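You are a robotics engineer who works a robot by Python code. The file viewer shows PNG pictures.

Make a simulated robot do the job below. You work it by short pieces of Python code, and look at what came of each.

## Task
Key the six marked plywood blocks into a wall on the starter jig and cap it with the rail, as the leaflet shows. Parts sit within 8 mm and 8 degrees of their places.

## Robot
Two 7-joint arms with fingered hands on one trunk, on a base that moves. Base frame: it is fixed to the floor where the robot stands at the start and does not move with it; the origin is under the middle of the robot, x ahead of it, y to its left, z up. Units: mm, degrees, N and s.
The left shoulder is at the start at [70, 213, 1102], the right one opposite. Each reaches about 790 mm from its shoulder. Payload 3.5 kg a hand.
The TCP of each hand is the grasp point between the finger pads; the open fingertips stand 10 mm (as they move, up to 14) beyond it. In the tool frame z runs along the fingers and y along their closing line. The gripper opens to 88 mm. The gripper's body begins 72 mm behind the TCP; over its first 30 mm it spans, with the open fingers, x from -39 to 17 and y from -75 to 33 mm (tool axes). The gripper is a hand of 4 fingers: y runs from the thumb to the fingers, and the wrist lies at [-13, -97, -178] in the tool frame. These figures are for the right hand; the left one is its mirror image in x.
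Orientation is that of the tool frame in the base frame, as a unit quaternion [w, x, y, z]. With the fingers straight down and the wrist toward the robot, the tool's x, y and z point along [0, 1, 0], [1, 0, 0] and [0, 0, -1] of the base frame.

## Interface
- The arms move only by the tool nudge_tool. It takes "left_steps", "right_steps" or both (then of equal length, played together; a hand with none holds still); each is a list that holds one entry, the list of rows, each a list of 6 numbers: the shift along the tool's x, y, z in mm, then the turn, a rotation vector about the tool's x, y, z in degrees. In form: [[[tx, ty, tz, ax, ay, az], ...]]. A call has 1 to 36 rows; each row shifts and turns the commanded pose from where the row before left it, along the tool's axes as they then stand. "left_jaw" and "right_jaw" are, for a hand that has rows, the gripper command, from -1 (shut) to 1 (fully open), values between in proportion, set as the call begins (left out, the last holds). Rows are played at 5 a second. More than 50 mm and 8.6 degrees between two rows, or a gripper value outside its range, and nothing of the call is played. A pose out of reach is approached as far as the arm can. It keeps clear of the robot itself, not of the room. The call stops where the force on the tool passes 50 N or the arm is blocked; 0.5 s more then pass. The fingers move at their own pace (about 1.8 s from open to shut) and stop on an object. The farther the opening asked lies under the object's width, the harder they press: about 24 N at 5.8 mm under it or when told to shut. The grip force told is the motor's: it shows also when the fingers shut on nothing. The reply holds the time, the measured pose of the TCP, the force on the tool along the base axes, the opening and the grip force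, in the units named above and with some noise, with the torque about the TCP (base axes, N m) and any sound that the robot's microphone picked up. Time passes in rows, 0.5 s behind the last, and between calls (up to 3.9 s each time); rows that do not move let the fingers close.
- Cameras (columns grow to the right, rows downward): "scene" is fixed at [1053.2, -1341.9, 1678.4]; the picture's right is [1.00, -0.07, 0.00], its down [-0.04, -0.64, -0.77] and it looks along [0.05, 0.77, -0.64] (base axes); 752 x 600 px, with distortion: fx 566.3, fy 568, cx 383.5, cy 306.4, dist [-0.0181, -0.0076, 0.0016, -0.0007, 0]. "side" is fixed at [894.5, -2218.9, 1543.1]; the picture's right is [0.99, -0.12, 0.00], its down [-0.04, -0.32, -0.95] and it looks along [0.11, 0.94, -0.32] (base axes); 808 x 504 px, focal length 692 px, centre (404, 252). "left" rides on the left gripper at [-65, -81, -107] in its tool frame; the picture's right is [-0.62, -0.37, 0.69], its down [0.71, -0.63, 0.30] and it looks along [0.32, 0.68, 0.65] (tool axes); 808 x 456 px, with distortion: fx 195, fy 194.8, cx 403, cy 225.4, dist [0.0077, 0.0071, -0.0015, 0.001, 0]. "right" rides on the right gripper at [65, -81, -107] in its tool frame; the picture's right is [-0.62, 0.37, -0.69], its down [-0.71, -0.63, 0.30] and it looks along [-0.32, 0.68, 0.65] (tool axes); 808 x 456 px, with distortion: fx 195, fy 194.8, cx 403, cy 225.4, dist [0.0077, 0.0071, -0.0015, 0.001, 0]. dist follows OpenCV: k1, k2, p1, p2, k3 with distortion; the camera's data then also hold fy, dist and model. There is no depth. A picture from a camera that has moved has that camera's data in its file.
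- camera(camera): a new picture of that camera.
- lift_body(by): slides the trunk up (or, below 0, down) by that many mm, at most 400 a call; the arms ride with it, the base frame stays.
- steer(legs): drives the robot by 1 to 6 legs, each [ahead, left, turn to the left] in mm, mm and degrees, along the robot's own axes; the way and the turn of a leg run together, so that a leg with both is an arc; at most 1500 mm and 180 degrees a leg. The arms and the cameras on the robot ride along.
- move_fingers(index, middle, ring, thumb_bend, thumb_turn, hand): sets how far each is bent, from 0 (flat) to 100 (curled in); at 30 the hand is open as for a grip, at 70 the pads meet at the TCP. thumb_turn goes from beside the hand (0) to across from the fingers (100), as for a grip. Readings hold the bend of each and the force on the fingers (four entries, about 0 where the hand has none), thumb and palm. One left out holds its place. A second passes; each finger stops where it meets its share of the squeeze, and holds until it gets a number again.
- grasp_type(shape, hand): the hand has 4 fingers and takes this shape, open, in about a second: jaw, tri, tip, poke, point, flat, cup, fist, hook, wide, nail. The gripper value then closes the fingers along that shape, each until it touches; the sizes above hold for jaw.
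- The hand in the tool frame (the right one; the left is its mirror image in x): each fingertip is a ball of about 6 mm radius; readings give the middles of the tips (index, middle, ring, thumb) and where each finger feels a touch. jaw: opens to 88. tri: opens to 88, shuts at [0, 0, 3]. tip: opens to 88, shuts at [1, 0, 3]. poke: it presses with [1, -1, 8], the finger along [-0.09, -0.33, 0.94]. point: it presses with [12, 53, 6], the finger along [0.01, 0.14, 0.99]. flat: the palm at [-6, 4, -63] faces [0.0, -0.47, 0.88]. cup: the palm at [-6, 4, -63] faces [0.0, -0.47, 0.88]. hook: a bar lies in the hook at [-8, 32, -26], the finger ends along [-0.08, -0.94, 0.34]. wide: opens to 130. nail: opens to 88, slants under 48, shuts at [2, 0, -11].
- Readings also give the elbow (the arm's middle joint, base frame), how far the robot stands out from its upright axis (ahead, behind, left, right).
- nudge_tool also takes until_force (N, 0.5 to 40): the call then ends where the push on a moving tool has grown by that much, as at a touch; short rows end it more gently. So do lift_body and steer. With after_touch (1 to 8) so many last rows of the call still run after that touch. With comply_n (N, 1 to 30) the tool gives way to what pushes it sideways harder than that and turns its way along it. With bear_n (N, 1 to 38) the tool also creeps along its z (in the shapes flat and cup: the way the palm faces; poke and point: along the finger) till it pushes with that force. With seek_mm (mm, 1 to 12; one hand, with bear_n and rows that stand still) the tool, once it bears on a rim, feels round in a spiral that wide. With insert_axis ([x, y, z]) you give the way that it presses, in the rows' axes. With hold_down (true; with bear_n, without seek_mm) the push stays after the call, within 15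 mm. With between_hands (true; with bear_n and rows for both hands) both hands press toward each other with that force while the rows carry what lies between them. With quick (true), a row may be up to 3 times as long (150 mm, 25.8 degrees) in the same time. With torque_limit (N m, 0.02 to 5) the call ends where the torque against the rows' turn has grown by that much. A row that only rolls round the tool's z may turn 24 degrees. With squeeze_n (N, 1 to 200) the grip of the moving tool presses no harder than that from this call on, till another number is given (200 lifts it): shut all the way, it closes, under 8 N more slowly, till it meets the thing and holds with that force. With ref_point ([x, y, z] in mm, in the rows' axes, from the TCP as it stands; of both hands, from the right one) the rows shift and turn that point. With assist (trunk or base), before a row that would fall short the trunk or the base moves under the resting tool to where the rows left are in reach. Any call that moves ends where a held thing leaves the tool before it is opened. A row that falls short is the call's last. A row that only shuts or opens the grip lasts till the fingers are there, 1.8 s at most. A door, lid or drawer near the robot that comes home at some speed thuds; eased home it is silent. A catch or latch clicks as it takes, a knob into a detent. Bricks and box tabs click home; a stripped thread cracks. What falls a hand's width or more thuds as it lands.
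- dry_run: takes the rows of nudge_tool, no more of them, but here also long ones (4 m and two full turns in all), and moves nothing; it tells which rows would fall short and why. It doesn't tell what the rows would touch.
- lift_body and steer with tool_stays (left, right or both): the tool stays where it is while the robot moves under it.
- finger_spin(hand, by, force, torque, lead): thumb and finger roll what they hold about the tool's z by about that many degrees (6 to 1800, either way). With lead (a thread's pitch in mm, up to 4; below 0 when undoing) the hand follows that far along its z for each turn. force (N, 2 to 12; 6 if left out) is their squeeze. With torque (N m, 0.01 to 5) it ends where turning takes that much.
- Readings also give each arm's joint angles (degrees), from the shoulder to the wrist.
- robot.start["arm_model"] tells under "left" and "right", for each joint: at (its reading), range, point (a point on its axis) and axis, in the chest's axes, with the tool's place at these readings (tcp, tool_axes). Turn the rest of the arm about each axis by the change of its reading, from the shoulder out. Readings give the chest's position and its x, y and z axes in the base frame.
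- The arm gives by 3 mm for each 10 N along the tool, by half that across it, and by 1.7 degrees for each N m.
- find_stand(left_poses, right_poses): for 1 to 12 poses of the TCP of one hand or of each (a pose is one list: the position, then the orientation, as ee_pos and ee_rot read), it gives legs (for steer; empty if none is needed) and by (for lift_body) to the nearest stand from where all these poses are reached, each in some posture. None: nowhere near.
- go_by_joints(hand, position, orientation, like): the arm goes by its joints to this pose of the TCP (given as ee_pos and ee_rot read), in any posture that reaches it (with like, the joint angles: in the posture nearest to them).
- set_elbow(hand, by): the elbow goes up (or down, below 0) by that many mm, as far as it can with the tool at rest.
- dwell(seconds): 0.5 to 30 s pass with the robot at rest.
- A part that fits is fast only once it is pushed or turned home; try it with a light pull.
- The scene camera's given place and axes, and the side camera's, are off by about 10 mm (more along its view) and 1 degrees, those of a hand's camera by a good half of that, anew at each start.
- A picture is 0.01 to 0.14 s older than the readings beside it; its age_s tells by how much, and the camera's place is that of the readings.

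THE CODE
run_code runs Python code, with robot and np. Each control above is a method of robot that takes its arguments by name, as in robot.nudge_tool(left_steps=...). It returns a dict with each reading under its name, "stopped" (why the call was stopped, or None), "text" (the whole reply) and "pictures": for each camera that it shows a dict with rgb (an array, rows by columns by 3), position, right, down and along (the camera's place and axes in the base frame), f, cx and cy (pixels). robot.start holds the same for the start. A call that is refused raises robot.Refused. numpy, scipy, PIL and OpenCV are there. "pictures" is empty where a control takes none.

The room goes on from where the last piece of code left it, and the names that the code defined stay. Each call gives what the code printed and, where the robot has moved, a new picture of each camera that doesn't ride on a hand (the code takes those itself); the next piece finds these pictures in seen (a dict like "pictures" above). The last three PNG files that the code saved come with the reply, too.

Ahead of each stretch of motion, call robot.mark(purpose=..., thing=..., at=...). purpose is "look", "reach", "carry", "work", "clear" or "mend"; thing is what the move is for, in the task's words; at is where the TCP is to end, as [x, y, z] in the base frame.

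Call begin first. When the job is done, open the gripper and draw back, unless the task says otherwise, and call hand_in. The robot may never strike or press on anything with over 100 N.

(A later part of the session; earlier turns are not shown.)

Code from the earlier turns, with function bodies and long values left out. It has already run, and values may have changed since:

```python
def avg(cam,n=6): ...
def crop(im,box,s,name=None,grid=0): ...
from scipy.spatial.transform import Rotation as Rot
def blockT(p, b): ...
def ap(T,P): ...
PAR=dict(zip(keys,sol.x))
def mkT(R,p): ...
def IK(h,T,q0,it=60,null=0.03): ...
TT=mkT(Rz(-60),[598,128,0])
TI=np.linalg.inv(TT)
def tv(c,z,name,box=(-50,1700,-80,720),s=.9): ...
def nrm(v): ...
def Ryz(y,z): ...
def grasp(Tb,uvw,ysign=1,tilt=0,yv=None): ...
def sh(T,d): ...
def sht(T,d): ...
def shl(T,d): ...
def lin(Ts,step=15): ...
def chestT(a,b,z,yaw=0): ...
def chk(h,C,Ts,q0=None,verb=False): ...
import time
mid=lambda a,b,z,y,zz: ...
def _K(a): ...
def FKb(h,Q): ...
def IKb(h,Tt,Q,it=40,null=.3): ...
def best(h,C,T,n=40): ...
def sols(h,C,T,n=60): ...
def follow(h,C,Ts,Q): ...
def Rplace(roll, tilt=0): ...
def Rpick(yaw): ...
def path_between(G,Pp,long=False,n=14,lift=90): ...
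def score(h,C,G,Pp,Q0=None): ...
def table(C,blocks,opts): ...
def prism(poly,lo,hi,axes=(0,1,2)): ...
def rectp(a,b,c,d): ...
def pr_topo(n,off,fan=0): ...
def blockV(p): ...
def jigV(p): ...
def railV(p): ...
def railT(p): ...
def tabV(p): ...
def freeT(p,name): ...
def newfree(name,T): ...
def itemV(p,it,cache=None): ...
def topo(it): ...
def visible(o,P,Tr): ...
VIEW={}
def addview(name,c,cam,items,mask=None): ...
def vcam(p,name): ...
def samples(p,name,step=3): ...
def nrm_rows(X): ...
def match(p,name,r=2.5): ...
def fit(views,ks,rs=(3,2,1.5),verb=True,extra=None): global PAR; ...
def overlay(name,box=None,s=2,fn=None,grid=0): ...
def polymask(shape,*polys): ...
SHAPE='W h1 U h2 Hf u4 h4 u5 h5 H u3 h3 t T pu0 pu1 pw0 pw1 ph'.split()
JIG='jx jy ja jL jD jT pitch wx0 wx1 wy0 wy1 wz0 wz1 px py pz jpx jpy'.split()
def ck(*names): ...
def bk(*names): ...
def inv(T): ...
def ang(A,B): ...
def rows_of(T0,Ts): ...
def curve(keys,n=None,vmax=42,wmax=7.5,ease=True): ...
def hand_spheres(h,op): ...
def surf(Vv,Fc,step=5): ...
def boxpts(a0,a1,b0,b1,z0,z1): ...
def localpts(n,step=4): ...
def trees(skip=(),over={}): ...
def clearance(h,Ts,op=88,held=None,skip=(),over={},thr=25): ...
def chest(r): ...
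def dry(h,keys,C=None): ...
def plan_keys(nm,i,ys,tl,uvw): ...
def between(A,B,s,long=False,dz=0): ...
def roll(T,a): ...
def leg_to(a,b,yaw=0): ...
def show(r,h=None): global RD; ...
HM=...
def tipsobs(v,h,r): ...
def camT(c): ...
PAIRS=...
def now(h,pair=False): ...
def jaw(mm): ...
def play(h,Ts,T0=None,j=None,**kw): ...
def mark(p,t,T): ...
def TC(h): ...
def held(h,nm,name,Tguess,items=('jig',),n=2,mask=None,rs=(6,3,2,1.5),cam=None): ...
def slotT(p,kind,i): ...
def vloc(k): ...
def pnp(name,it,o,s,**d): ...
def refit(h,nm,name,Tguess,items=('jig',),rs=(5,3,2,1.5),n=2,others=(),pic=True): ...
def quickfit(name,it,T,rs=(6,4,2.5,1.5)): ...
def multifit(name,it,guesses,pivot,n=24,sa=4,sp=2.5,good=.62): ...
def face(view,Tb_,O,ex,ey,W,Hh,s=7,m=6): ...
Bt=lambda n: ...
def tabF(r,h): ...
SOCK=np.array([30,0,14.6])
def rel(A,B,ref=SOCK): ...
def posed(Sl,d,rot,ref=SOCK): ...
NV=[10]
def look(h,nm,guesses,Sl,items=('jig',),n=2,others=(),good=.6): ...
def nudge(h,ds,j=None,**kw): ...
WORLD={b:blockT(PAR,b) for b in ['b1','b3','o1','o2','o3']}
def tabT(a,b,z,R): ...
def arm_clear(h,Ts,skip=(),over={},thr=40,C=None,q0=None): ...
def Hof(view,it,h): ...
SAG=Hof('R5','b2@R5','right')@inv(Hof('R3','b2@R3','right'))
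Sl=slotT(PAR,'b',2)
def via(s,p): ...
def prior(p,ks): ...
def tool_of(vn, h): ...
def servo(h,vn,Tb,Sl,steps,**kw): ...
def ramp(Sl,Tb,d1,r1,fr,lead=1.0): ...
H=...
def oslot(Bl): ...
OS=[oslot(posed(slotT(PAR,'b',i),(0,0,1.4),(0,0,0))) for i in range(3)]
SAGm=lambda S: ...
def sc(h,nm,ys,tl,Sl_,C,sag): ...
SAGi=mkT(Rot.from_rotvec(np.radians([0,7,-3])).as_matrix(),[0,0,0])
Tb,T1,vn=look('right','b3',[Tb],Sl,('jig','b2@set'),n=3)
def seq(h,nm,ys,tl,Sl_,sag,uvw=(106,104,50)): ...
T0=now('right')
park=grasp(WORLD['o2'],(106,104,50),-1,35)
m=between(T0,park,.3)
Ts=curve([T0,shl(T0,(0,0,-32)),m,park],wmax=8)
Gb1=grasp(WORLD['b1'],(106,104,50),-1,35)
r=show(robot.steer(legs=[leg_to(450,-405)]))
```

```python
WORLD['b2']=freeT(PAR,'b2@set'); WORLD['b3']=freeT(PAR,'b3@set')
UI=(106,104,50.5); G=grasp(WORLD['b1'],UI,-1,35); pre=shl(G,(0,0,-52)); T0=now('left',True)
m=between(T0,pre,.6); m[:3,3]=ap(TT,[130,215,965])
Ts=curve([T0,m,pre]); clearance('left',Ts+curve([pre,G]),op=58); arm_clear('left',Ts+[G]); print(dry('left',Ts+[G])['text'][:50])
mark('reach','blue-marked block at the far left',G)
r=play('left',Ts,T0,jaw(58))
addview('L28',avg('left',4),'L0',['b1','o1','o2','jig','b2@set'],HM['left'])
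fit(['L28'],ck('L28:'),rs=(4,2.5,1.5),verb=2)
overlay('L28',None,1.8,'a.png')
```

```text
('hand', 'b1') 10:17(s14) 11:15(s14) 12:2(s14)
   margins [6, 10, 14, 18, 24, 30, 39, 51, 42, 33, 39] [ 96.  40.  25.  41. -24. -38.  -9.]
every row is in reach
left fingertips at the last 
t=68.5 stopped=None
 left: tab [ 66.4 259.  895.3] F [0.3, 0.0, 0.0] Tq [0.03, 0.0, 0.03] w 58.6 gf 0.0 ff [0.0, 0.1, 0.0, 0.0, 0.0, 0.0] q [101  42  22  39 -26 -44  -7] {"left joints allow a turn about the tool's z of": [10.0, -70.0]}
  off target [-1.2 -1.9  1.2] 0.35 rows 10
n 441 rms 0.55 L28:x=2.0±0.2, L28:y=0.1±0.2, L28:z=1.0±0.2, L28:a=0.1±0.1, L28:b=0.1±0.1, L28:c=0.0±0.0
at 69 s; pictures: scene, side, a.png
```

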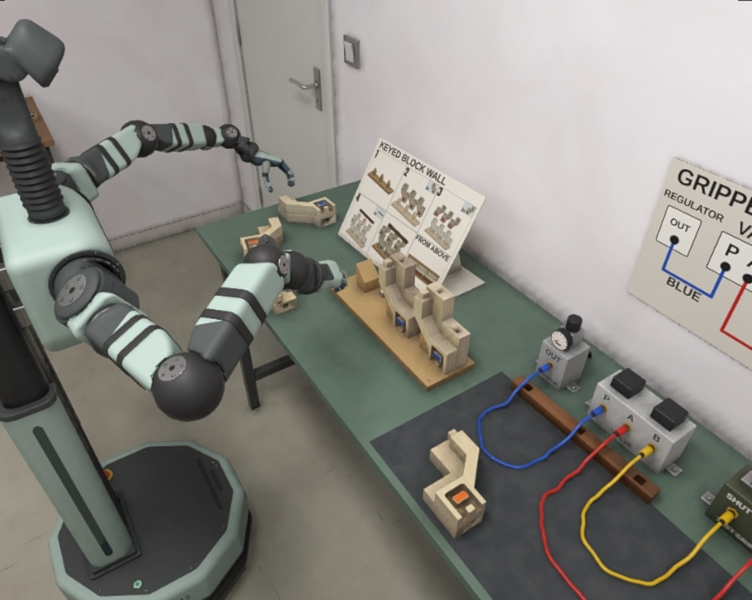

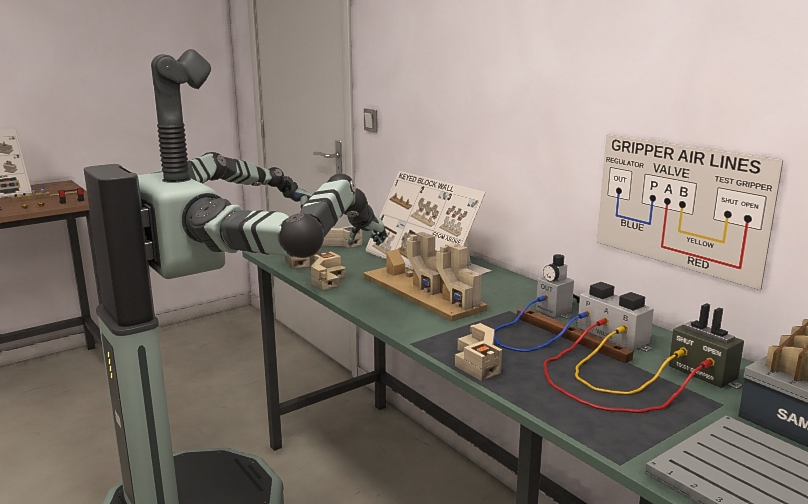

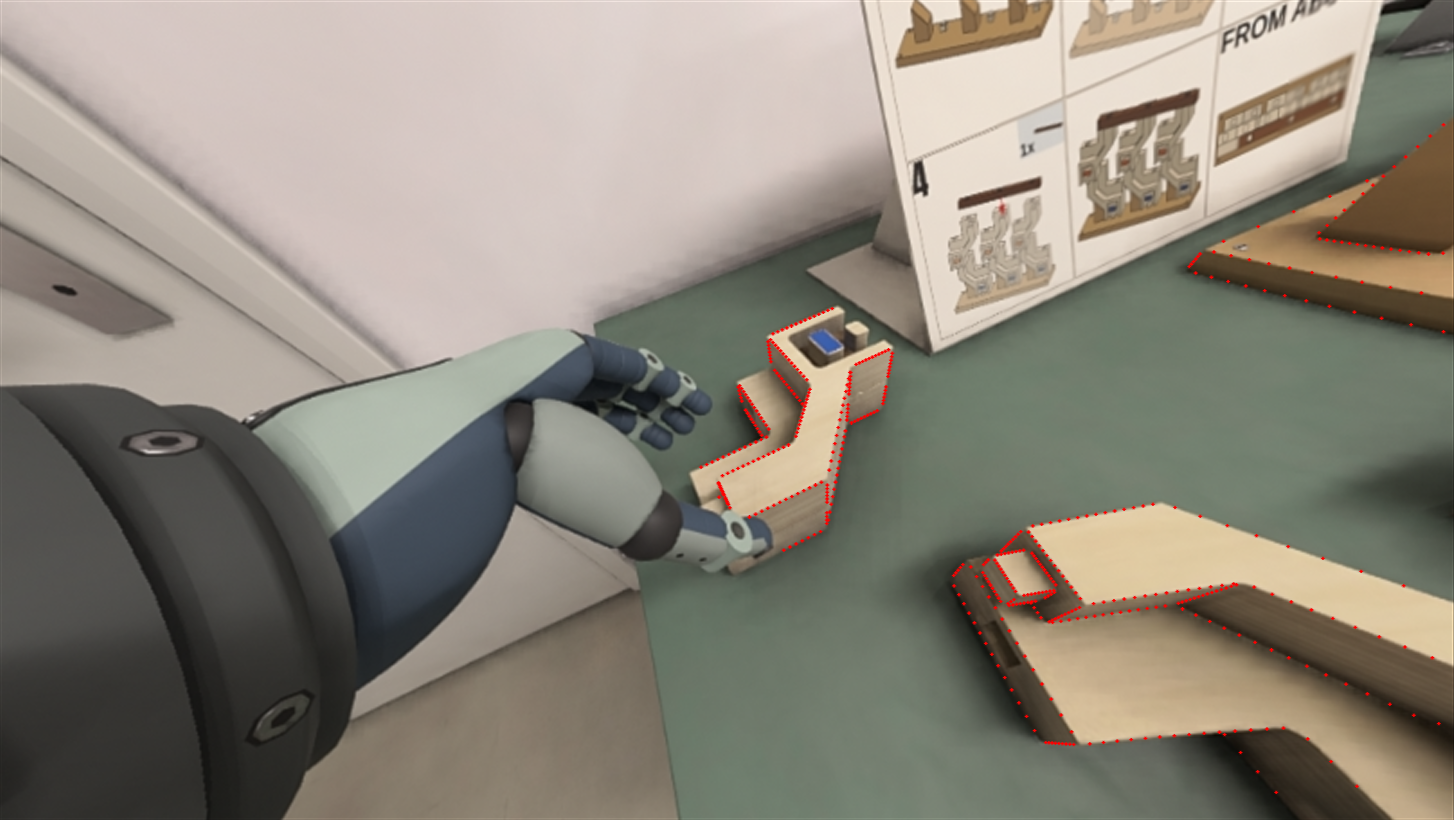

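```python
VS=['S0','D0','L0','R0','L1','R1','R2','R4','L4','R18','R26','R27','L27','L28','S27','D27']
hv=[v+':' for v in VS if v[0] in 'LR']
ks=SHAPE+JIG+['zt']+ck('S0','D0','L0','R0','b2@R4.','b2@set.','b3@set.',*hv)+bk('b1','b2','b3','o1','o2','o3')
t0=time.time(); fit(VS,ks,rs=(1.8,),verb=1); print(time.time()-t0)
for v in hv: print(v,[round(float(PAR[k]),1) for k in ck(v)],end='; ')
print([T[:3,3] for T in PAIRS['left']],TC('left')[:3,3],TC('right')[:3,3])
for i,n in ((1,'b2@set'),(2,'b3@set')): print(rel(slotT(PAR,'b',i),freeT(PAR,n)))
```

```text
n 9323 rms 0.5 W=59.8±0.1, h1=30.7±0.3, U=119.6±0.1, h2=86.3±0.3, Hf=135.0±0.2, u4=92.3±0.1, h4=89.1±0.3, u5=59.9±0.2, h5=58.9±0.2, H=148.9±0.2, u3=60.0±0.1, h3=89.1±0.2, t=28.8±0.1, T=58.5±0.1, pu0=98.9±0.2, pu1=113.6±0.2, pw0=36.4±0.3, pw1=51.5±0.2, ph=14.0±0.1, jx=999.9±0.4, jy=-195.0±0.4, ja=-59.8±0.1, jL=419.5±0.4, jD=129.8±0.4, jT=16.8±0.2, pitch=134.9±0.1, wx0=42.9±0.3, wx1=81.5±0.3, wy0=58.2±0.2, wy1=101.9±0.2, wz0=67.8±0.2, wz1=32.5±0.2, px=112.7±0.3, py=94.3±0.3, pz=12.7±0.3, jpx=14.9±0.4, jpy=15.4±0.4, zt=802.0±0.8, S0x=9.7±1.5, S0y=1.3±1.5, S0z=-19.6±1.0, S0a=-0.4±0.1, S0b=-0.1±0.1, S0c=0.8±0.0, D0x=-0.7±2.5, D0y=-5.8±2.2, D0z=6.0±2.2, D0a=-0.4±0.1, D0b=0.1±0.1, D0c=-0.1±0.1, L0x=6.6±0.8, L0y=3.9±0.7, L0z=-0.6±0.9, L0a=-0.1±0.1, L0b=-0.5±0.1, L0c=0.7±0.1, R0x=-4.2±0.7, R0y=0.8±0.6, R0z=4.2±0.7, R0a=-0.1±0.1, R0b=-0.6±0.1, R0c=-0.1±0.1, b2@R4.x=-4.1±0.5, b2@R4.y=-0.3±0.4, b2@R4.z=-7.9±0.8, b2@R4.a=0.9±0.2, b2@R4.b=7.9±0.2, b2@R4.c=-2.2±0.3, b2@set.x=0.1±0.4, b2@set.y=0.8±0.8, b2@set.z=-0.9±0.9, b2@set.a=0.4±0.5, b2@set.b=0.6±0.3, b2@set.c=0.5±0.4, b3@set.x=0.5±0.4, b3@set.y=-0.6±0.7, b3@set.z=-0.2±1.0, b3@set.a=0.5±0.5, b3@set.b=0.3±0.3, b3@set.c=0.4±0.4, b1x=1017.8±0.5, b1y=142.4±0.5, b1a=121.9±0.2, b2x=939.2±0.3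, b2y=-406.3±0.4, b2a=-58.8±0.1, b3x=1466.2±0.5, b3y=-309.4±0.4, b3a=-150.3±0.1, o1x=777.2±0.4, o1y=-85.8±0.4, o1a=106.9±0.1, o2x=903.9±0.4, o2y=-101.7±0.4, o2a=-60.8±0.1, o3x=1218.3±0.5, o3y=-882.5±0.5, o3a=120.1±0.1
30.062742471694946
L0: [-0.2, -0.0, 0.2, 0.0, -0.0, 0.0]; R0: [-0.2, -0.5, 0.4, 0.0, -0.1, -0.0]; L1: [0.0, -0.5, -0.1, -0.0, -0.0, -0.0]; R1: [-0.5, -0.3, -0.2, 0.0, -0.0, 0.1]; R2: [1.3, -0.0, 0.9, 0.0, -0.0, -0.0]; R4: [0.4, 1.0, 0.6, -0.1, -0.0, -0.1]; L4: [-0.3, 1.2, 0.1, -0.0, -0.0, 0.1]; R18: [-1.2, 0.3, -1.3, 0.1, 0.1, -0.1]; R26: [-0.4, -0.0, 0.6, -0.0, -0.0, 0.1]; R27: [0.3, -0.4, -0.5, 0.0, -0.1, 0.0]; L27: [-0.1, -0.4, -1.2, -0.0, -0.1, -0.0]; L28: [1.2, 0.2, 0.9, 0.0, 0.1, 0.0]; [array([ -67.4,  -82.2, -106.6]), array([ -65.4,  -83. , -107.4]), array([ -65.7,  -81.5, -106.8]), array([ -66.5,  -82.9, -108.7])] [ -66.2  -82.4 -107.4] [  64.7  -82.1 -108.9]
('d', array([-1.2,  0.2,  0.3]), 'rot', array([0.2, 0.3, 0.5]))
('d', array([-0.2,  0.7,  1.2]), 'rot', array([0.4, 0.5, 0.1]))
at 69 s; pictures: none, as the robot has not moved
```

```python
for b in ['b1','o1','o2','o3']: WORLD[b]=blockT(PAR,b)
WORLD['b2']=freeT(PAR,'b2@set'); WORLD['b3']=freeT(PAR,'b3@set')
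G=grasp(WORLD['b1'],(106,104,52),-1,35); T0=tool_of('L28','left')
r=play('left',curve([T0,G],n=4),T0)
Tb,T1,vn=look('left','b1',[WORLD['b1']],WORLD['b1'],('jig','o1'),good=.5); print(ap(inv(Tb),tool_of(vn,'left')[:3,3]))
overlay(vn,(250,100,600,400),3.5,'a.png')
```

```text
t=70.0 stopped=None
 left: tab [ 98.  262.  853.2] F [0.0, 0.5, 0.3] Tq [-0.02, 0.02, -0.01] w 58.6 gf 0.0 ff [0.0, 0.1, 0.1, 0.0, 0.0, 0.0] q [ 98  40  22  43 -26 -37  -7] {"left joints allow a turn about the tool's z of": [10.0, -80.0]}
  off target [0.7 1.7 1. ] 0.42 rows 4
score 0.84 of 1 [0.84]
L26 to slot ('d', array([ 1.2,  1.5, -0.6]), 'rot', array([ 0.1, -0. , -0.3])) TCP in part [106.3 104.1  53.7]
[106.5 102.6  52.5]
at 70 s; pictures: scene, side, a.png
```

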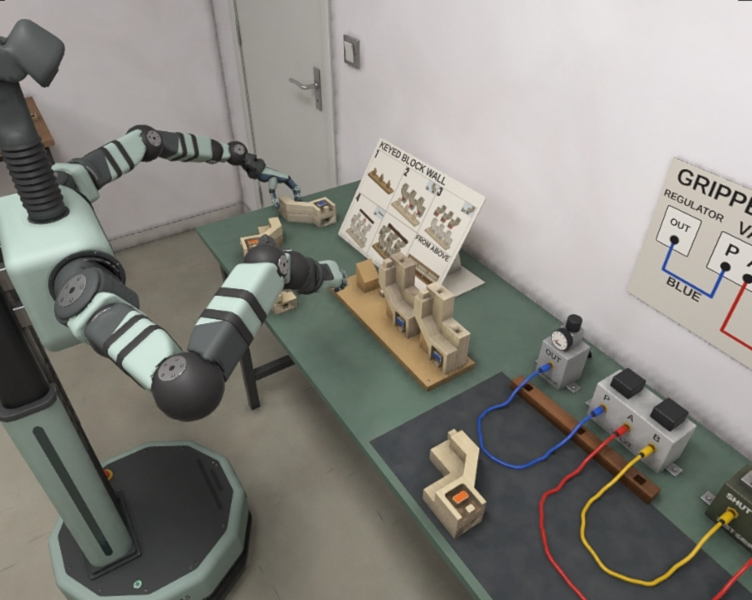

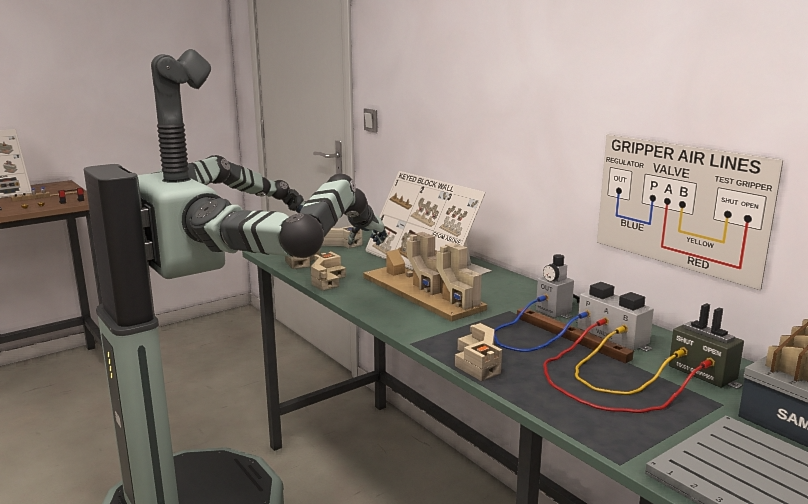

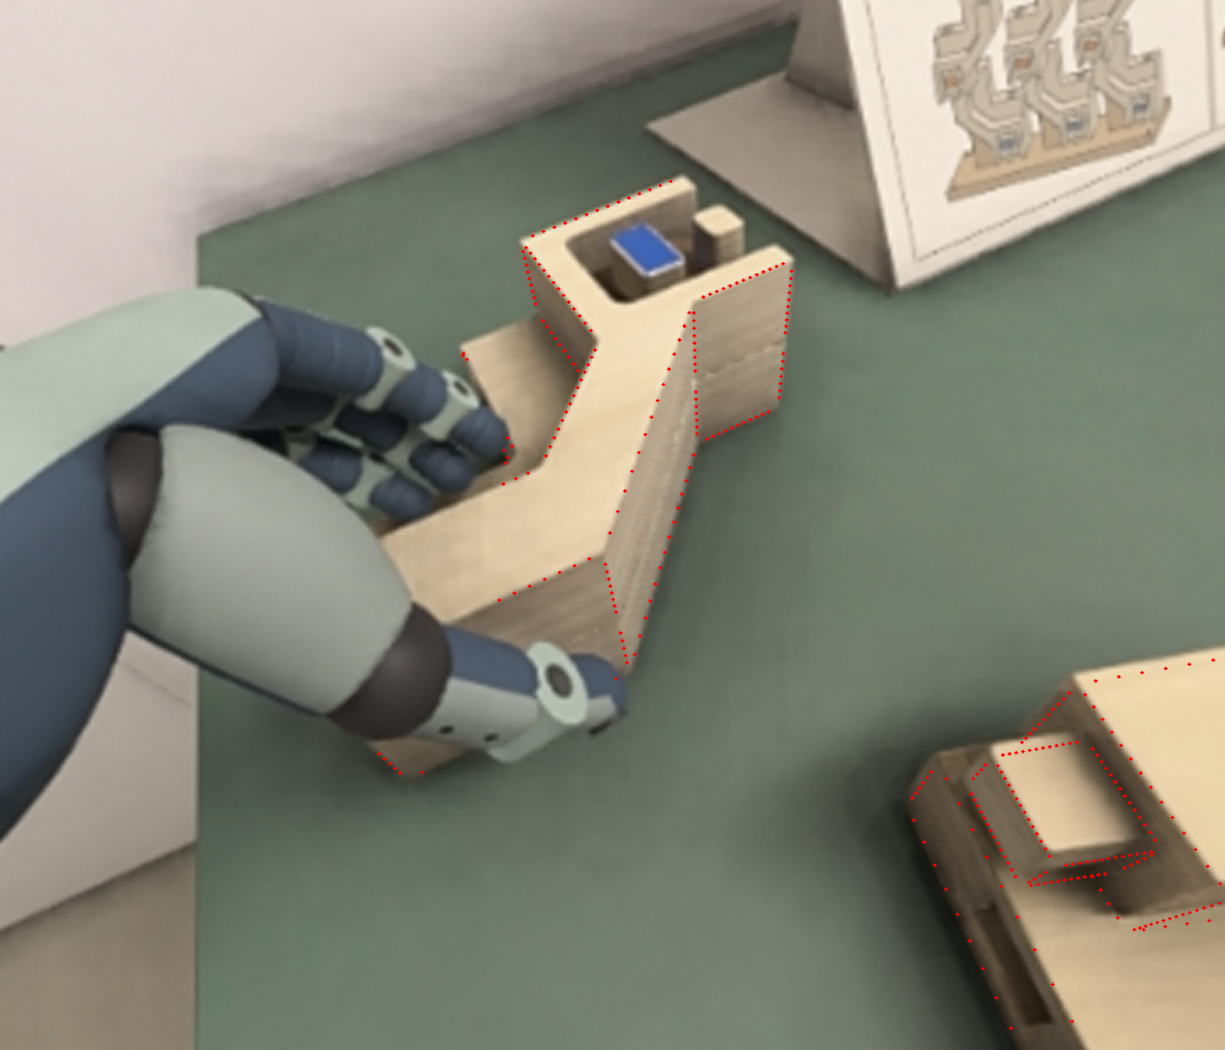

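```python
NV[0]=40
r=nudge('left',[(-.7,0,-2.2)]+[(0,0,0)]*4,j=-1)
Tb,T1,vn=look('left','b1',[Tb],WORLD['b1'],('jig',),good=.6); T0=tool_of(vn,'left'); HG=H0=inv(T0)@Tb; print(ap(inv(Tb),T0[:3,3]))
Sl=slotT(PAR,'b',0)
# expected sag when upright: bottom swings to the front, the base side sinks
def sagged(H0,Sl,rot):
    Pl=Sl@inv(H0); dR=Rot.from_rotvec(TT[:3,:3]@np.radians(rot)).as_matrix(); B=mkT(dR@Sl[:3,:3],Pl[:3,3]+dR@(Sl[:3,3]-Pl[:3,3])); return inv(Pl)@B
H=sagged(H0,Sl,(-8,4,-3)); Pl=Sl@inv(H); hov=sht(Pl,(0,-62,45))
def via(s,p,lng=False): T=between(T0,hov,s,lng); T[:3,3]=ap(TT,p); return T
print(ap(TI,T0[:3,3]),ap(TI,hov[:3,3]))
keys=[T0,via(.03,(100,258,885)),via(.3,(170,215,985)),via(.7,(360,175,1020)),hov]
Ts=curve(keys,wmax=6.5,vmax=36); print(len(Ts)); clearance('left',Ts,op=27,held=('b1',H0),thr=35); clearance('left',Ts[-8:],op=27,held=('b1',H),thr=35); arm_clear('left',Ts,skip=('b1',)); print(dry('left',Ts+[Pl])['text'][:100])
```

```text
t=71.5 stopped=None
 left: tab [ 96.7 262.2 852.7] F [-0.1, -0.3, 0.3] Tq [-0.02, 0.0, 0.0] w 24.1 gf 0.8 ff [0.8, 0.7, 0.5, 0.0, 1.0, 0.0] q [ 98  40  22  42 -26 -37  -7] {'left_mean force': [-0.12, 0.22, 0.0], 'left_touch': [[-5.3, 12.1, 4.6], [9.4, 11.1, 3.9], [22.8, 11.6, -0.1], [0.1, -16.1, 3.2]], 'right_mean force': [-0.03, 0.12, -0.21], "left joints allow a turn about the tool's z of": [10.0, -80.0]}
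  F,T table (array([-0.3,  0. ,  0. ]), array([-10. , -17.3,   0. ]))
score 0.84 of 1 [0.84]
L41 to slot ('d', array([-0.9,  0.1, -0.2]), 'rot', array([-0. , -0.1,  0.1])) TCP in part [105.6 104.4  51.1]
[105.6 104.2  51.1]
[ 95.9 261.7 852.7] [517.5 182.4 967.9]
21
   ('held', 'table') 0:16
   ('held', 'jig') 16:34 17:18 18:14 19:19 20:21
   ('held', 'b2') 19:22 20:13
   ('held', 'jig') 3:34 4:25 5:19 6:16 7:15
   ('held', 'b2') 6:25 7:16
   margins [44, 54, 49, 42, 36, 32, 28, 26, 24, 22, 21, 20, 20, 20, 21, 22, 21, 19, 17, 15, 16] [133.  -7.  26. 105. -11.  38. -95.]
every row is in reach
left fingertips at the last pose, as now bent (base frame): [[1079.0, -212.0,
at 71 s; pictures: scene, side
```

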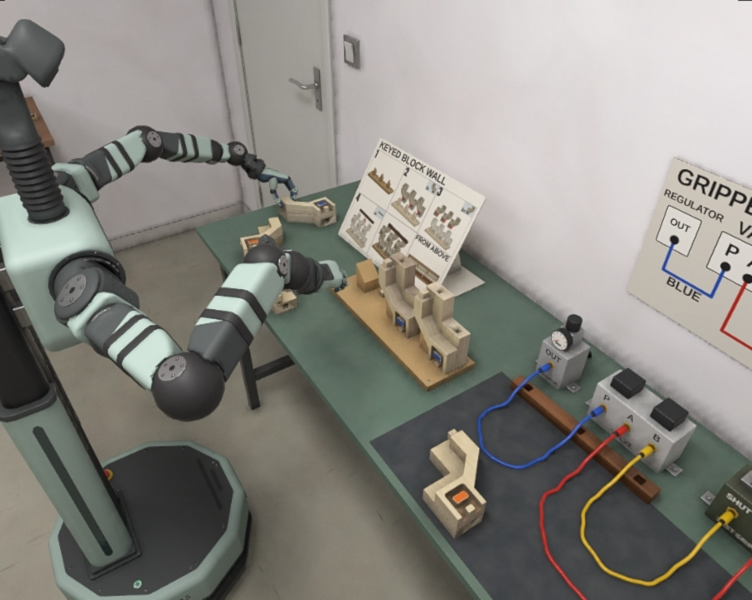

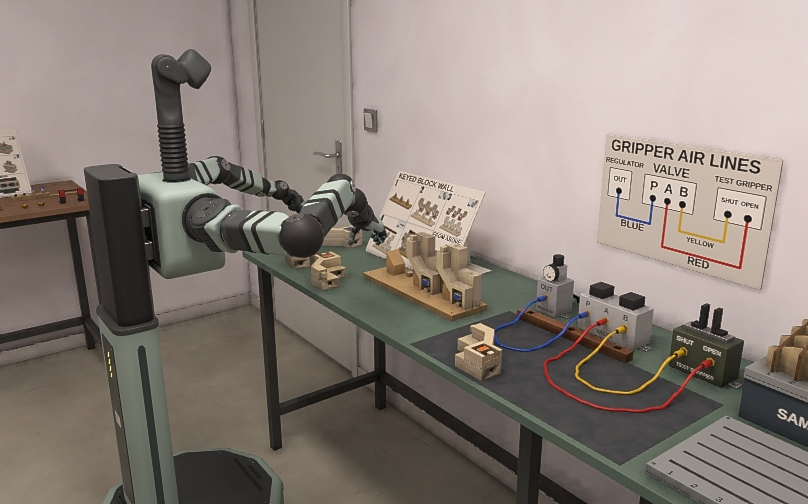

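```python
r=nudge('left',[(0,0,0)],j=-1)
assert r['left_gripper_force']>20
T0=now('left'); hov=sht(Pl,(-2,-68,48))
keys=[T0,via(.03,(100,258,882)),via(.3,(170,210,985)),via(.7,(360,160,1025)),hov]
Ts=curve(keys,wmax=6.5,vmax=36); clearance('left',Ts,op=27,held=('b1',H0),thr=25)
mark('carry','blue-marked block to the left pin of the jig',Pl)
r=play('left',Ts,T0); print(tabF(r,'left'))
Tn=now('left'); Tb,T1,vn=look('left','b1',[Tn@H,Tn@H0],Sl,('jig','b2@set'),others=[('right',HM['right'],['jig','b2@set','b3@set'])])
overlay(vn,(250,0,808,456),2.2,'a.png'); overlay(vn+'ri',(0,0,560,400),2.2,'b.png')
```

```text
t=72.2 stopped=None
 left: tab [ 95.8 261.5 852.4] F [-0.3, -1.0, 0.3] Tq [0.05, -0.09, -0.08] w 21.0 gf 24.4 ff [12.5, 6.1, 4.0, 0.1, 23.3, 0.1] q [ 98  40  22  42 -26 -37  -7] {'left_mean force': [0.4, -0.31, 0.24], 'left_touch': [[-3.9, 11.8, 3.5], [9.4, 11.6, 2.8], [24.0, 11.0, 0.8], [-0.4, -15.5, 2.3]], 'right_mean force': [-0.15, 0.07, 0.15], "left joints allow a turn about the tool's z of": [10.0, -80.0]}
  F,T table (array([0.5, 0.2, 0.2]), array([102.9,  -1.7, -80. ]))
   ('held', 'table') 0:16
   ('held', 'jig') 18:19 19:20 20:22
   ('held', 'b2') 19:23 20:15
t=77.7 stopped=None
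 left: tab [516.7 180.4 969.3] F [0.2, 0.5, -4.0] Tq [0.07, 0.15, -0.02] w 18.7 gf 23.6 ff [11.7, 6.6, 4.0, 0.0, 22.2, 0.1] q [136 -11  22 106 -14  39 -90] {'left_touch': [[-5.8, 11.7, 3.4], [8.6, 12.2, 2.5], [24.1, 13.1, 0.5], [0.4, -16.3, 2.9]], "left joints allow a turn about the tool's z of": [20.0, -130.0]}
  off target [1.4 3.3 0.9] 0.28 rows 21
(array([-0.3,  0.4, -4. ]), array([-94.9, 135.6, -20. ]))
score 0.68 of 6 [0.68, 0.42, 0.31, 0.3, 0.26]
L42 to slot ('d', array([ -8.2, -47.1,  51.1]), 'rot', array([4.5, 0.3, 6.6])) TCP in part [104.1 105.3  52.4]
at 78 s; pictures: scene, side, a.png, b.png
```

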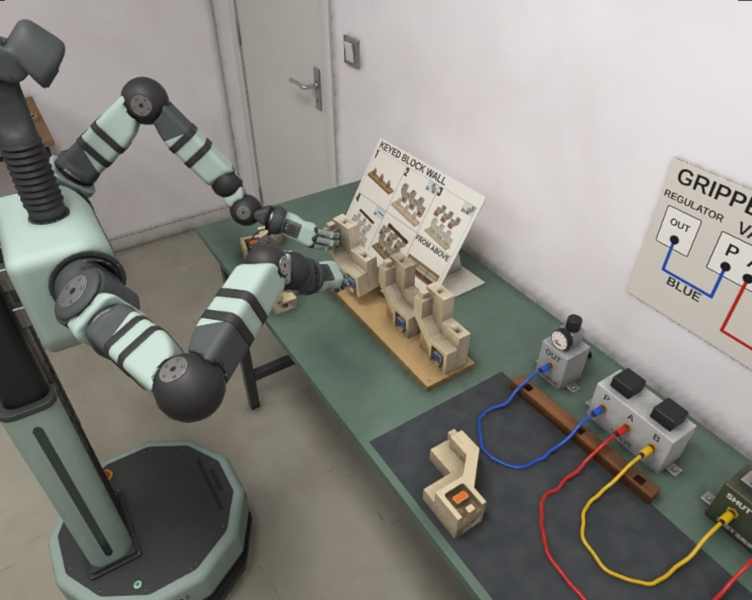

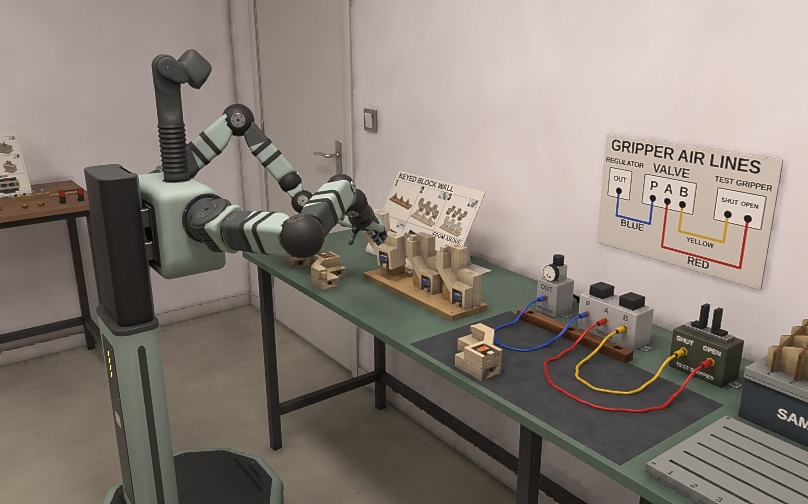

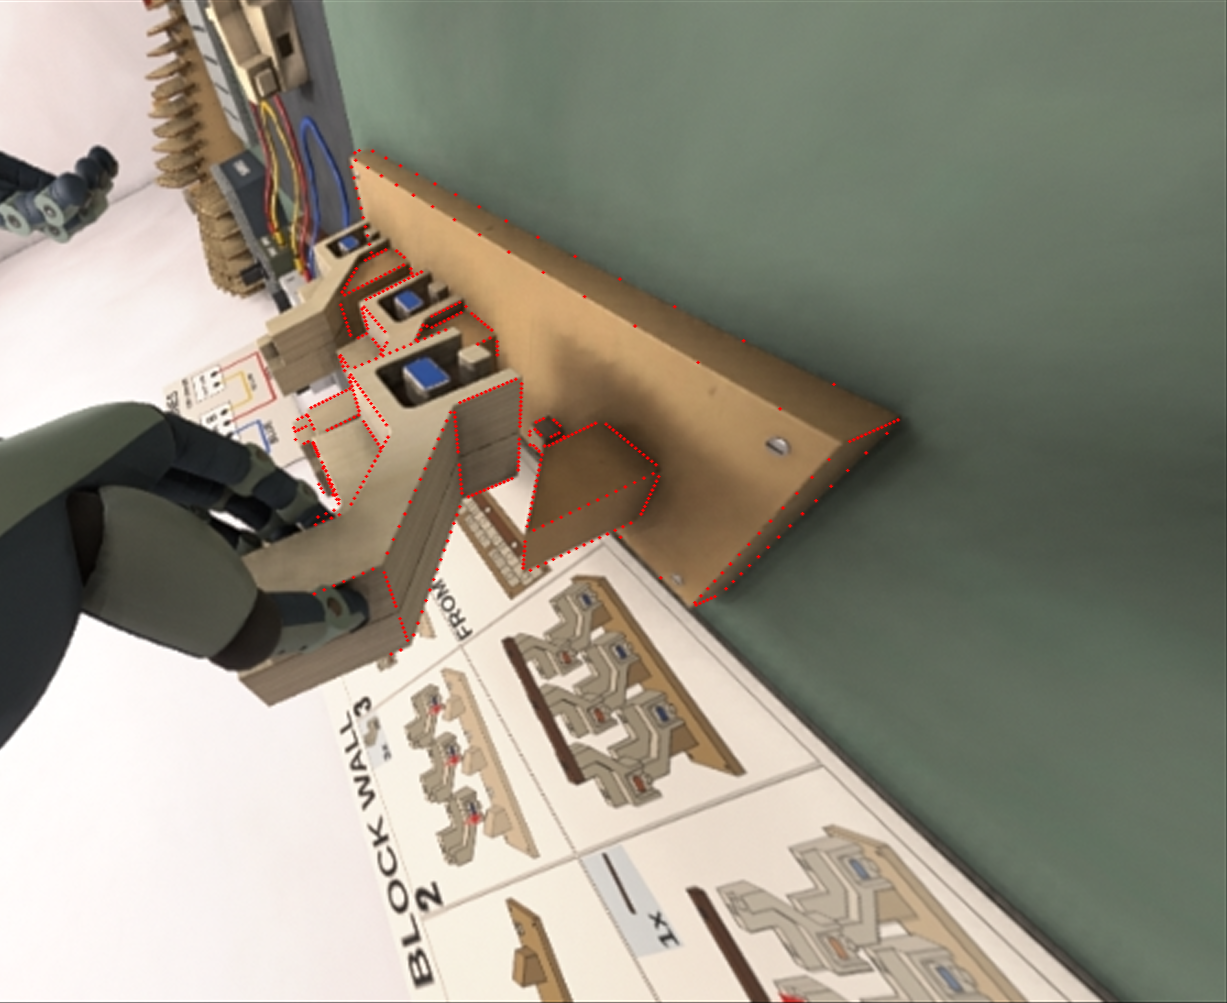

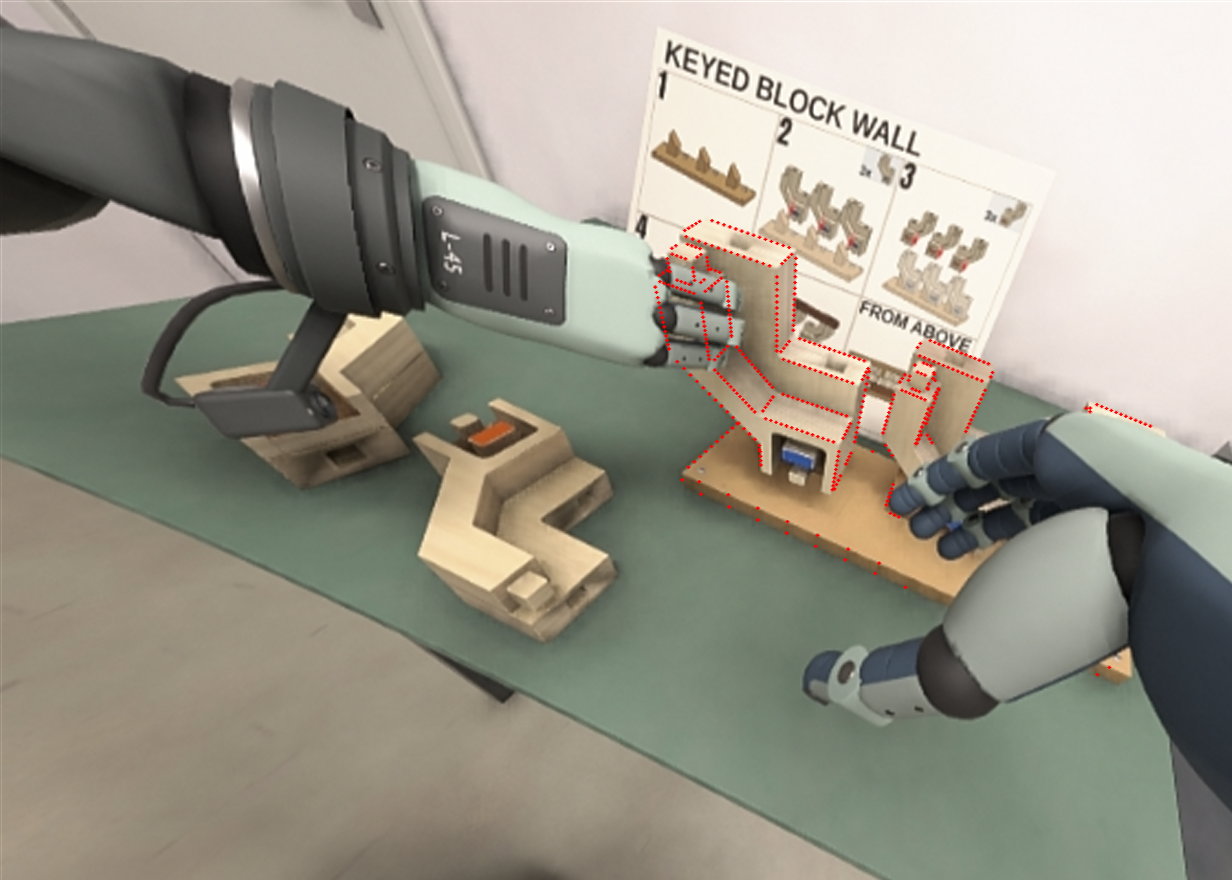

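```python
steps=[((-4,-43,48),(3.5,.2,5)),((1,-33,43),(2,0,3)),((3,-20,36),(.7,0,1)),((3,-9,29),(0,0,0)),((2,-2,22),(0,0,0)),((1.2,0,18),(0,0,0))]
T0=tool_of(vn,'left'); H=inv(T0)@Tb; Ts=[posed(Sl,d,ro)@inv(H) for d,ro in steps]; clearance('left',Ts,op=27,held=('b1',H),thr=20); arm_clear('left',Ts,skip=('b1',))
r,H=servo('left',vn,Tb,Sl,steps)
OT=[('right',HM['right'],['jig','b2@set','b3@set'])]
Tn=now('left'); Tb,T1,vn=look('left','b1',[Tn@H],Sl,('jig','b2@set','b3@set'),others=OT,n=3)
overlay(vn,(330,50,680,350),3.5,'a.png')
```

```text
('held', 'jig') 0:10 1:9 2:6 3:5 4:3 5:3
   ('held', 'b2') 0:19 1:14 2:12 3:12 4:13 5:13
   margins [15, 17, 19, 20, 20, 21] [ 120.   -2.   24.   84.  -20.   18. -104.]
t=79.3 stopped=None
 left: tab [520.5 242.8 939.8] F [0.2, -0.1, -3.7] Tq [0.09, 0.17, 0.01] w 18.8 gf 24.2 ff [13.0, 5.5, 3.4, 0.0, 22.1, 0.1] q [124  -9  15  85 -26  22 -95] {'left_touch': [[-4.7, 12.5, 3.3], [9.1, 11.4, 3.2], [23.7, 12.0, -1.7], [-1.5, -16.1, 3.7]], "left joints allow a turn about the tool's z of": [40.0, -190.0]}
  F,T table (array([ 0.2,  0.1, -3.7]), array([-102.2,  162.9,   10. ]))
score 0.68 of 3 [0.68, 0.53, 0.53]
L43 to slot ('d', array([ 7. , -7.2, 18.3]), 'rot', array([-5.7, -3.7,  1.9])) TCP in part [103.8 105.6  51.9]
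at 79 s; pictures: scene, side, a.png
```

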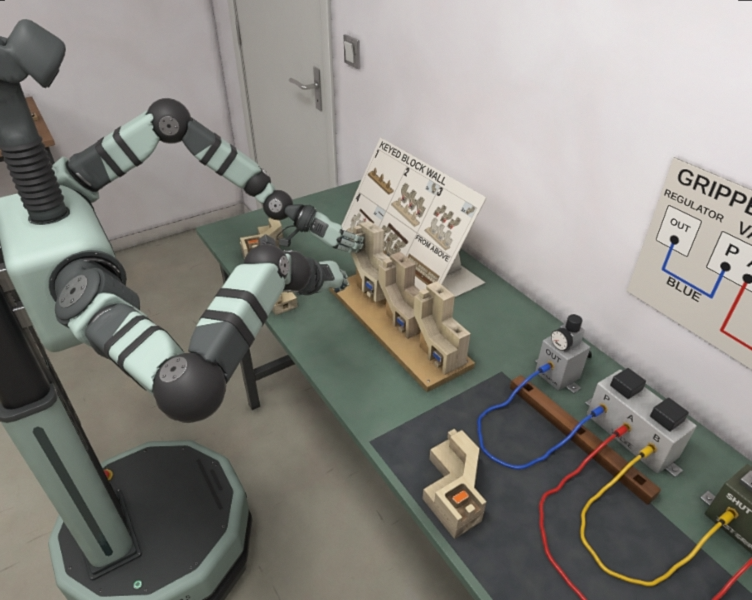

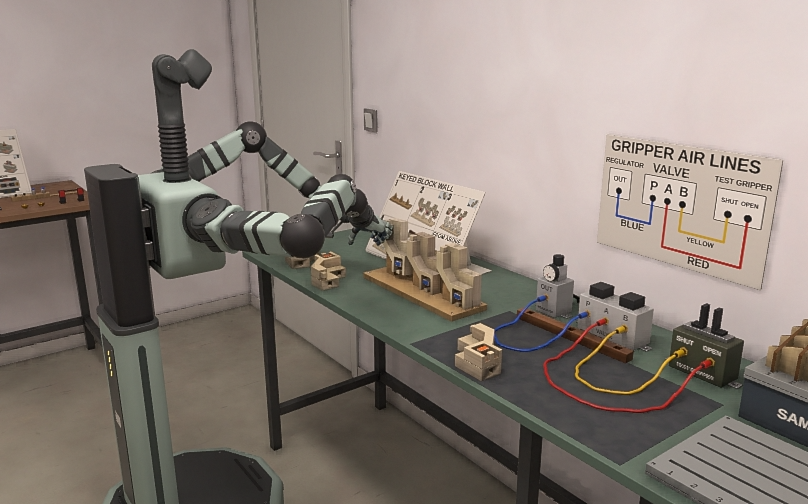

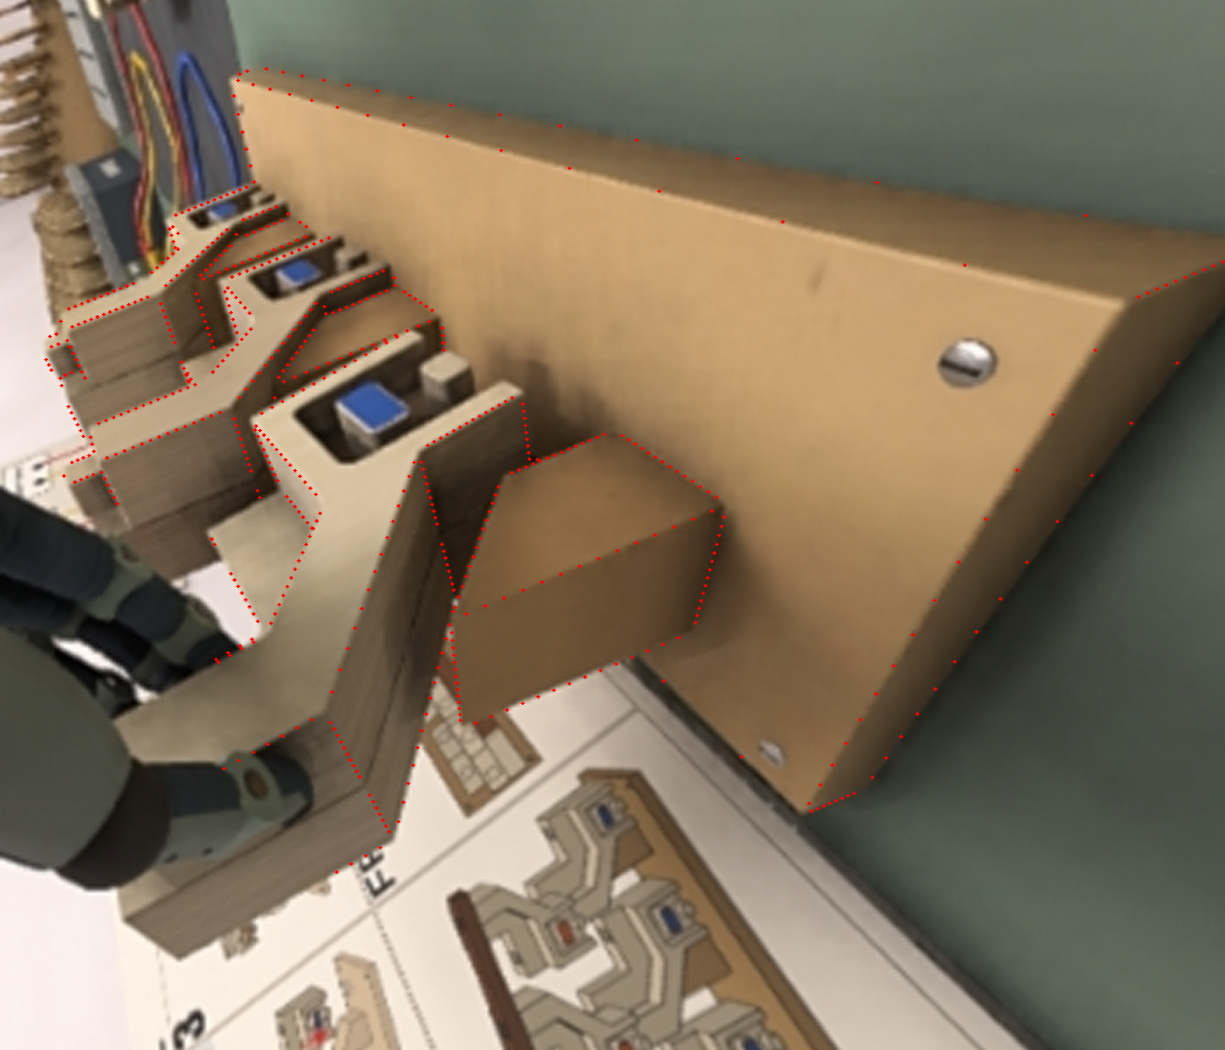

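```python
overlay(vn+'ri',(270,90,500,290),5,'a.png')
keep={k:PAR[k] for k in ck('b2@set.')}; fit([vn,vn+'ri'],ck('b2@set.'),rs=(2,1.5),verb=False); print('b2',rel(slotT(PAR,'b',1),freeT(PAR,'b2@set'))); PAR.update(keep)
r,H=servo('left',vn,Tb,Sl,ramp(Sl,Tb,(1,0,18),(0,0,0),[.3,.6,.85,1]))
Tn=now('left'); Tb,T1,vn=look('left','b1',[Tn@H],Sl,('jig','b2@set','b3@set'),others=OT,n=3)
```

```text
b2 ('d', array([ 0.3, -0.6,  1.2]), 'rot', array([ 0.2, -0.3,  0.1]))
t=80.3 stopped=None
 left: tab [519.5 242.9 941.4] F [0.2, 0.1, -4.0] Tq [0.07, 0.16, -0.01] w 18.8 gf 24.0 ff [12.8, 6.4, 3.8, 0.0, 22.9, 0.0] q [ 124  -11   12   86  -28   25 -101] {'left_touch': [[-4.0, 11.8, 3.4], [9.2, 12.2, 2.8], [24.0, 11.4, -0.9], [-0.7, -16.3, 3.4]], "left joints allow a turn about the tool's z of": [20.0, -180.0]}
  F,T table (array([ 0. ,  0.2, -4. ]), array([-103.6,  140.6,  -10. ]))
score 0.63 of 1 [0.63]
L44 to slot ('d', array([-0.1, -1.6, 17.9]), 'rot', array([-0.1,  0.8, -1. ])) TCP in part [104.  105.9  52.3]
at 80 s; pictures: scene, side, a.png
```

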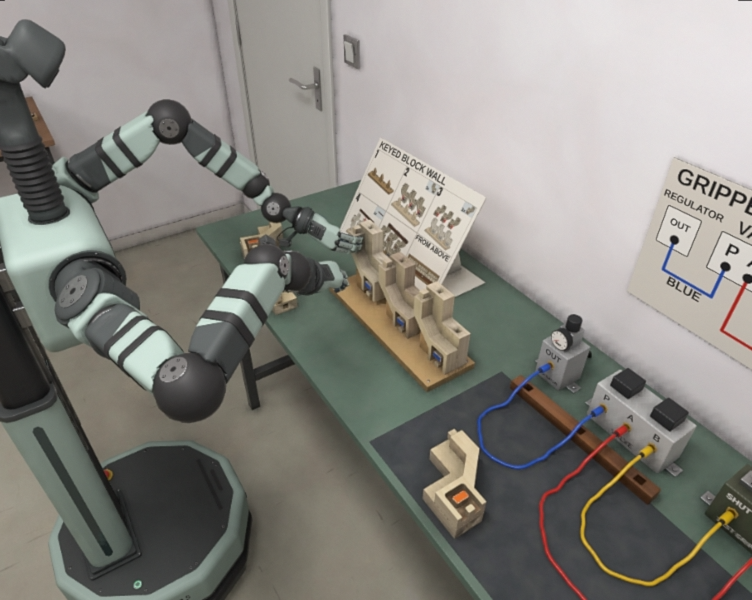

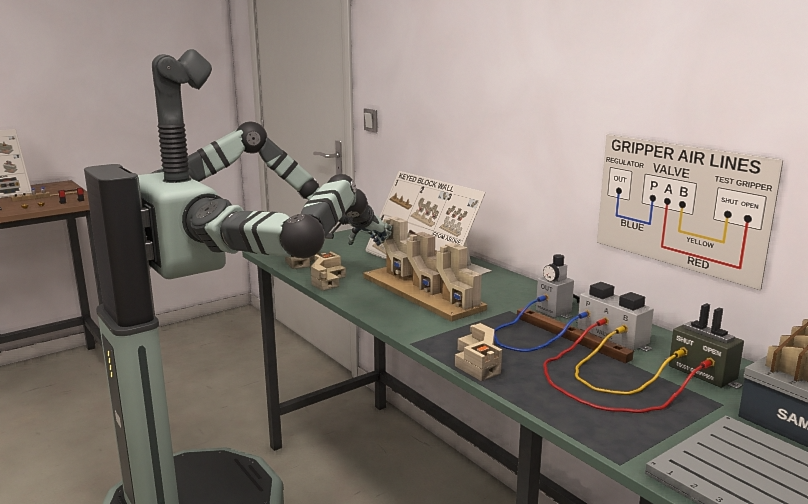

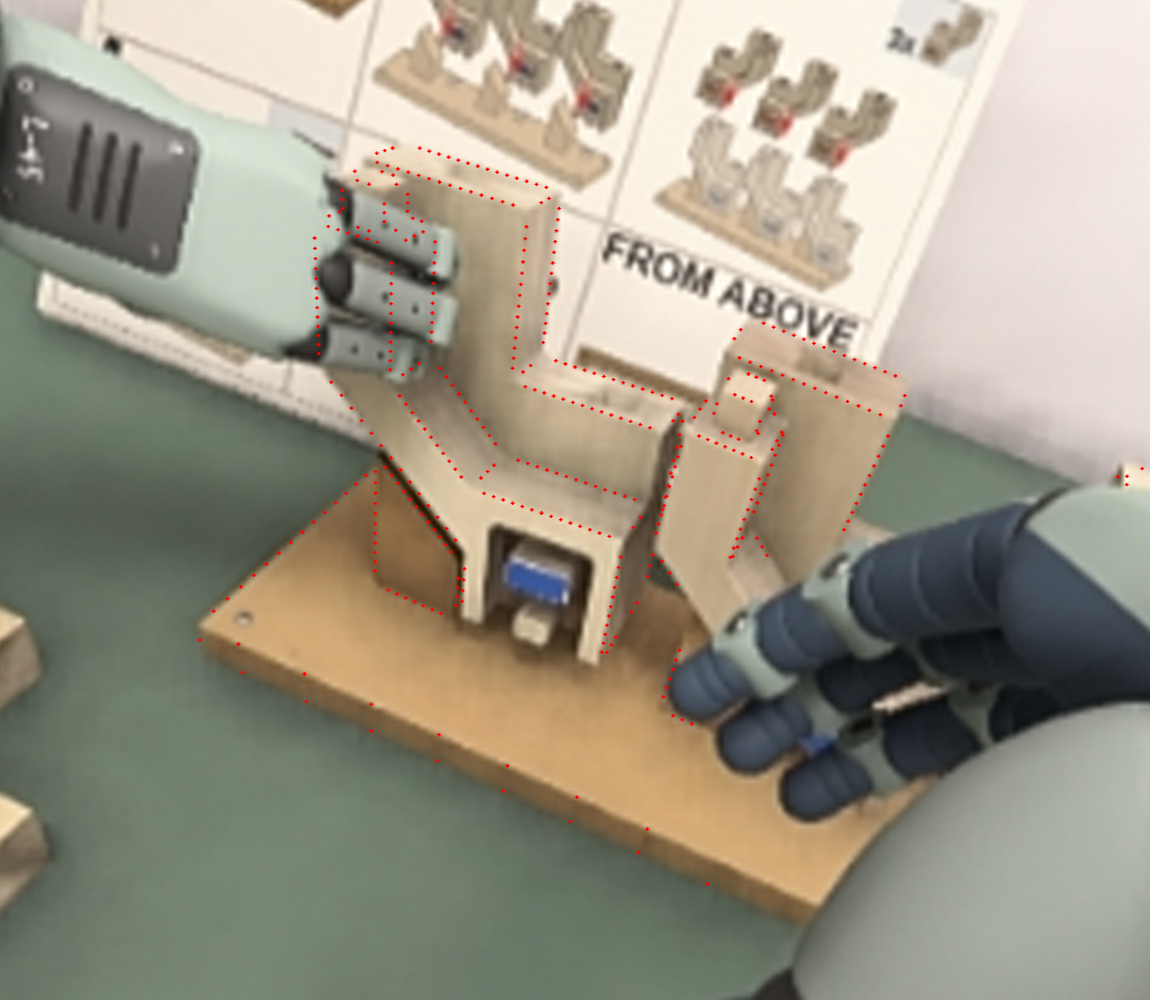

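```python
r,H=servo('left',vn,Tb,Sl,[((.1,-.4,17),(0,.2,-.3)),((.1,0,15.5),(0,0,0)),((.1,0,14),(0,0,0)),((.1,0,12),(0,0,0)),((.1,0,10),(0,0,0))])
Tn=now('left'); Tb,T1,vn=look('left','b1',[Tn@H,Tb],Sl,('jig','b2@set','b3@set'),others=OT,n=3)
```

```text
t=81.6 stopped=None
 left: tab [517.6 242.6 931.1] F [0.7, -0.6, -3.4] Tq [-0.02, 0.1, -0.02] w 18.8 gf 23.6 ff [13.3, 6.9, 3.5, 0.0, 22.7, 0.0] q [ 122  -11   12   86  -28   28 -101] {'left_touch': [[-4.8, 11.5, 2.7], [9.3, 12.1, 4.0], [23.1, 12.3, 0.0], [-0.1, -16.0, 2.8]], "left joints allow a turn about the tool's z of": [30.0, -180.0]}
  F,T table (array([ 0.9,  0.3, -3.4]), array([-96.6,  32.7, -20. ]))
score 0.6 of 40 [0.6, 0.6, 0.6, 0.6, 0.59]
L45 to slot ('d', array([-0.2, -0.5,  8.6]), 'rot', array([-0.2,  0.3, -0.2])) TCP in part [104.4 105.1  52.2]
at 82 s; pictures: scene, side
```

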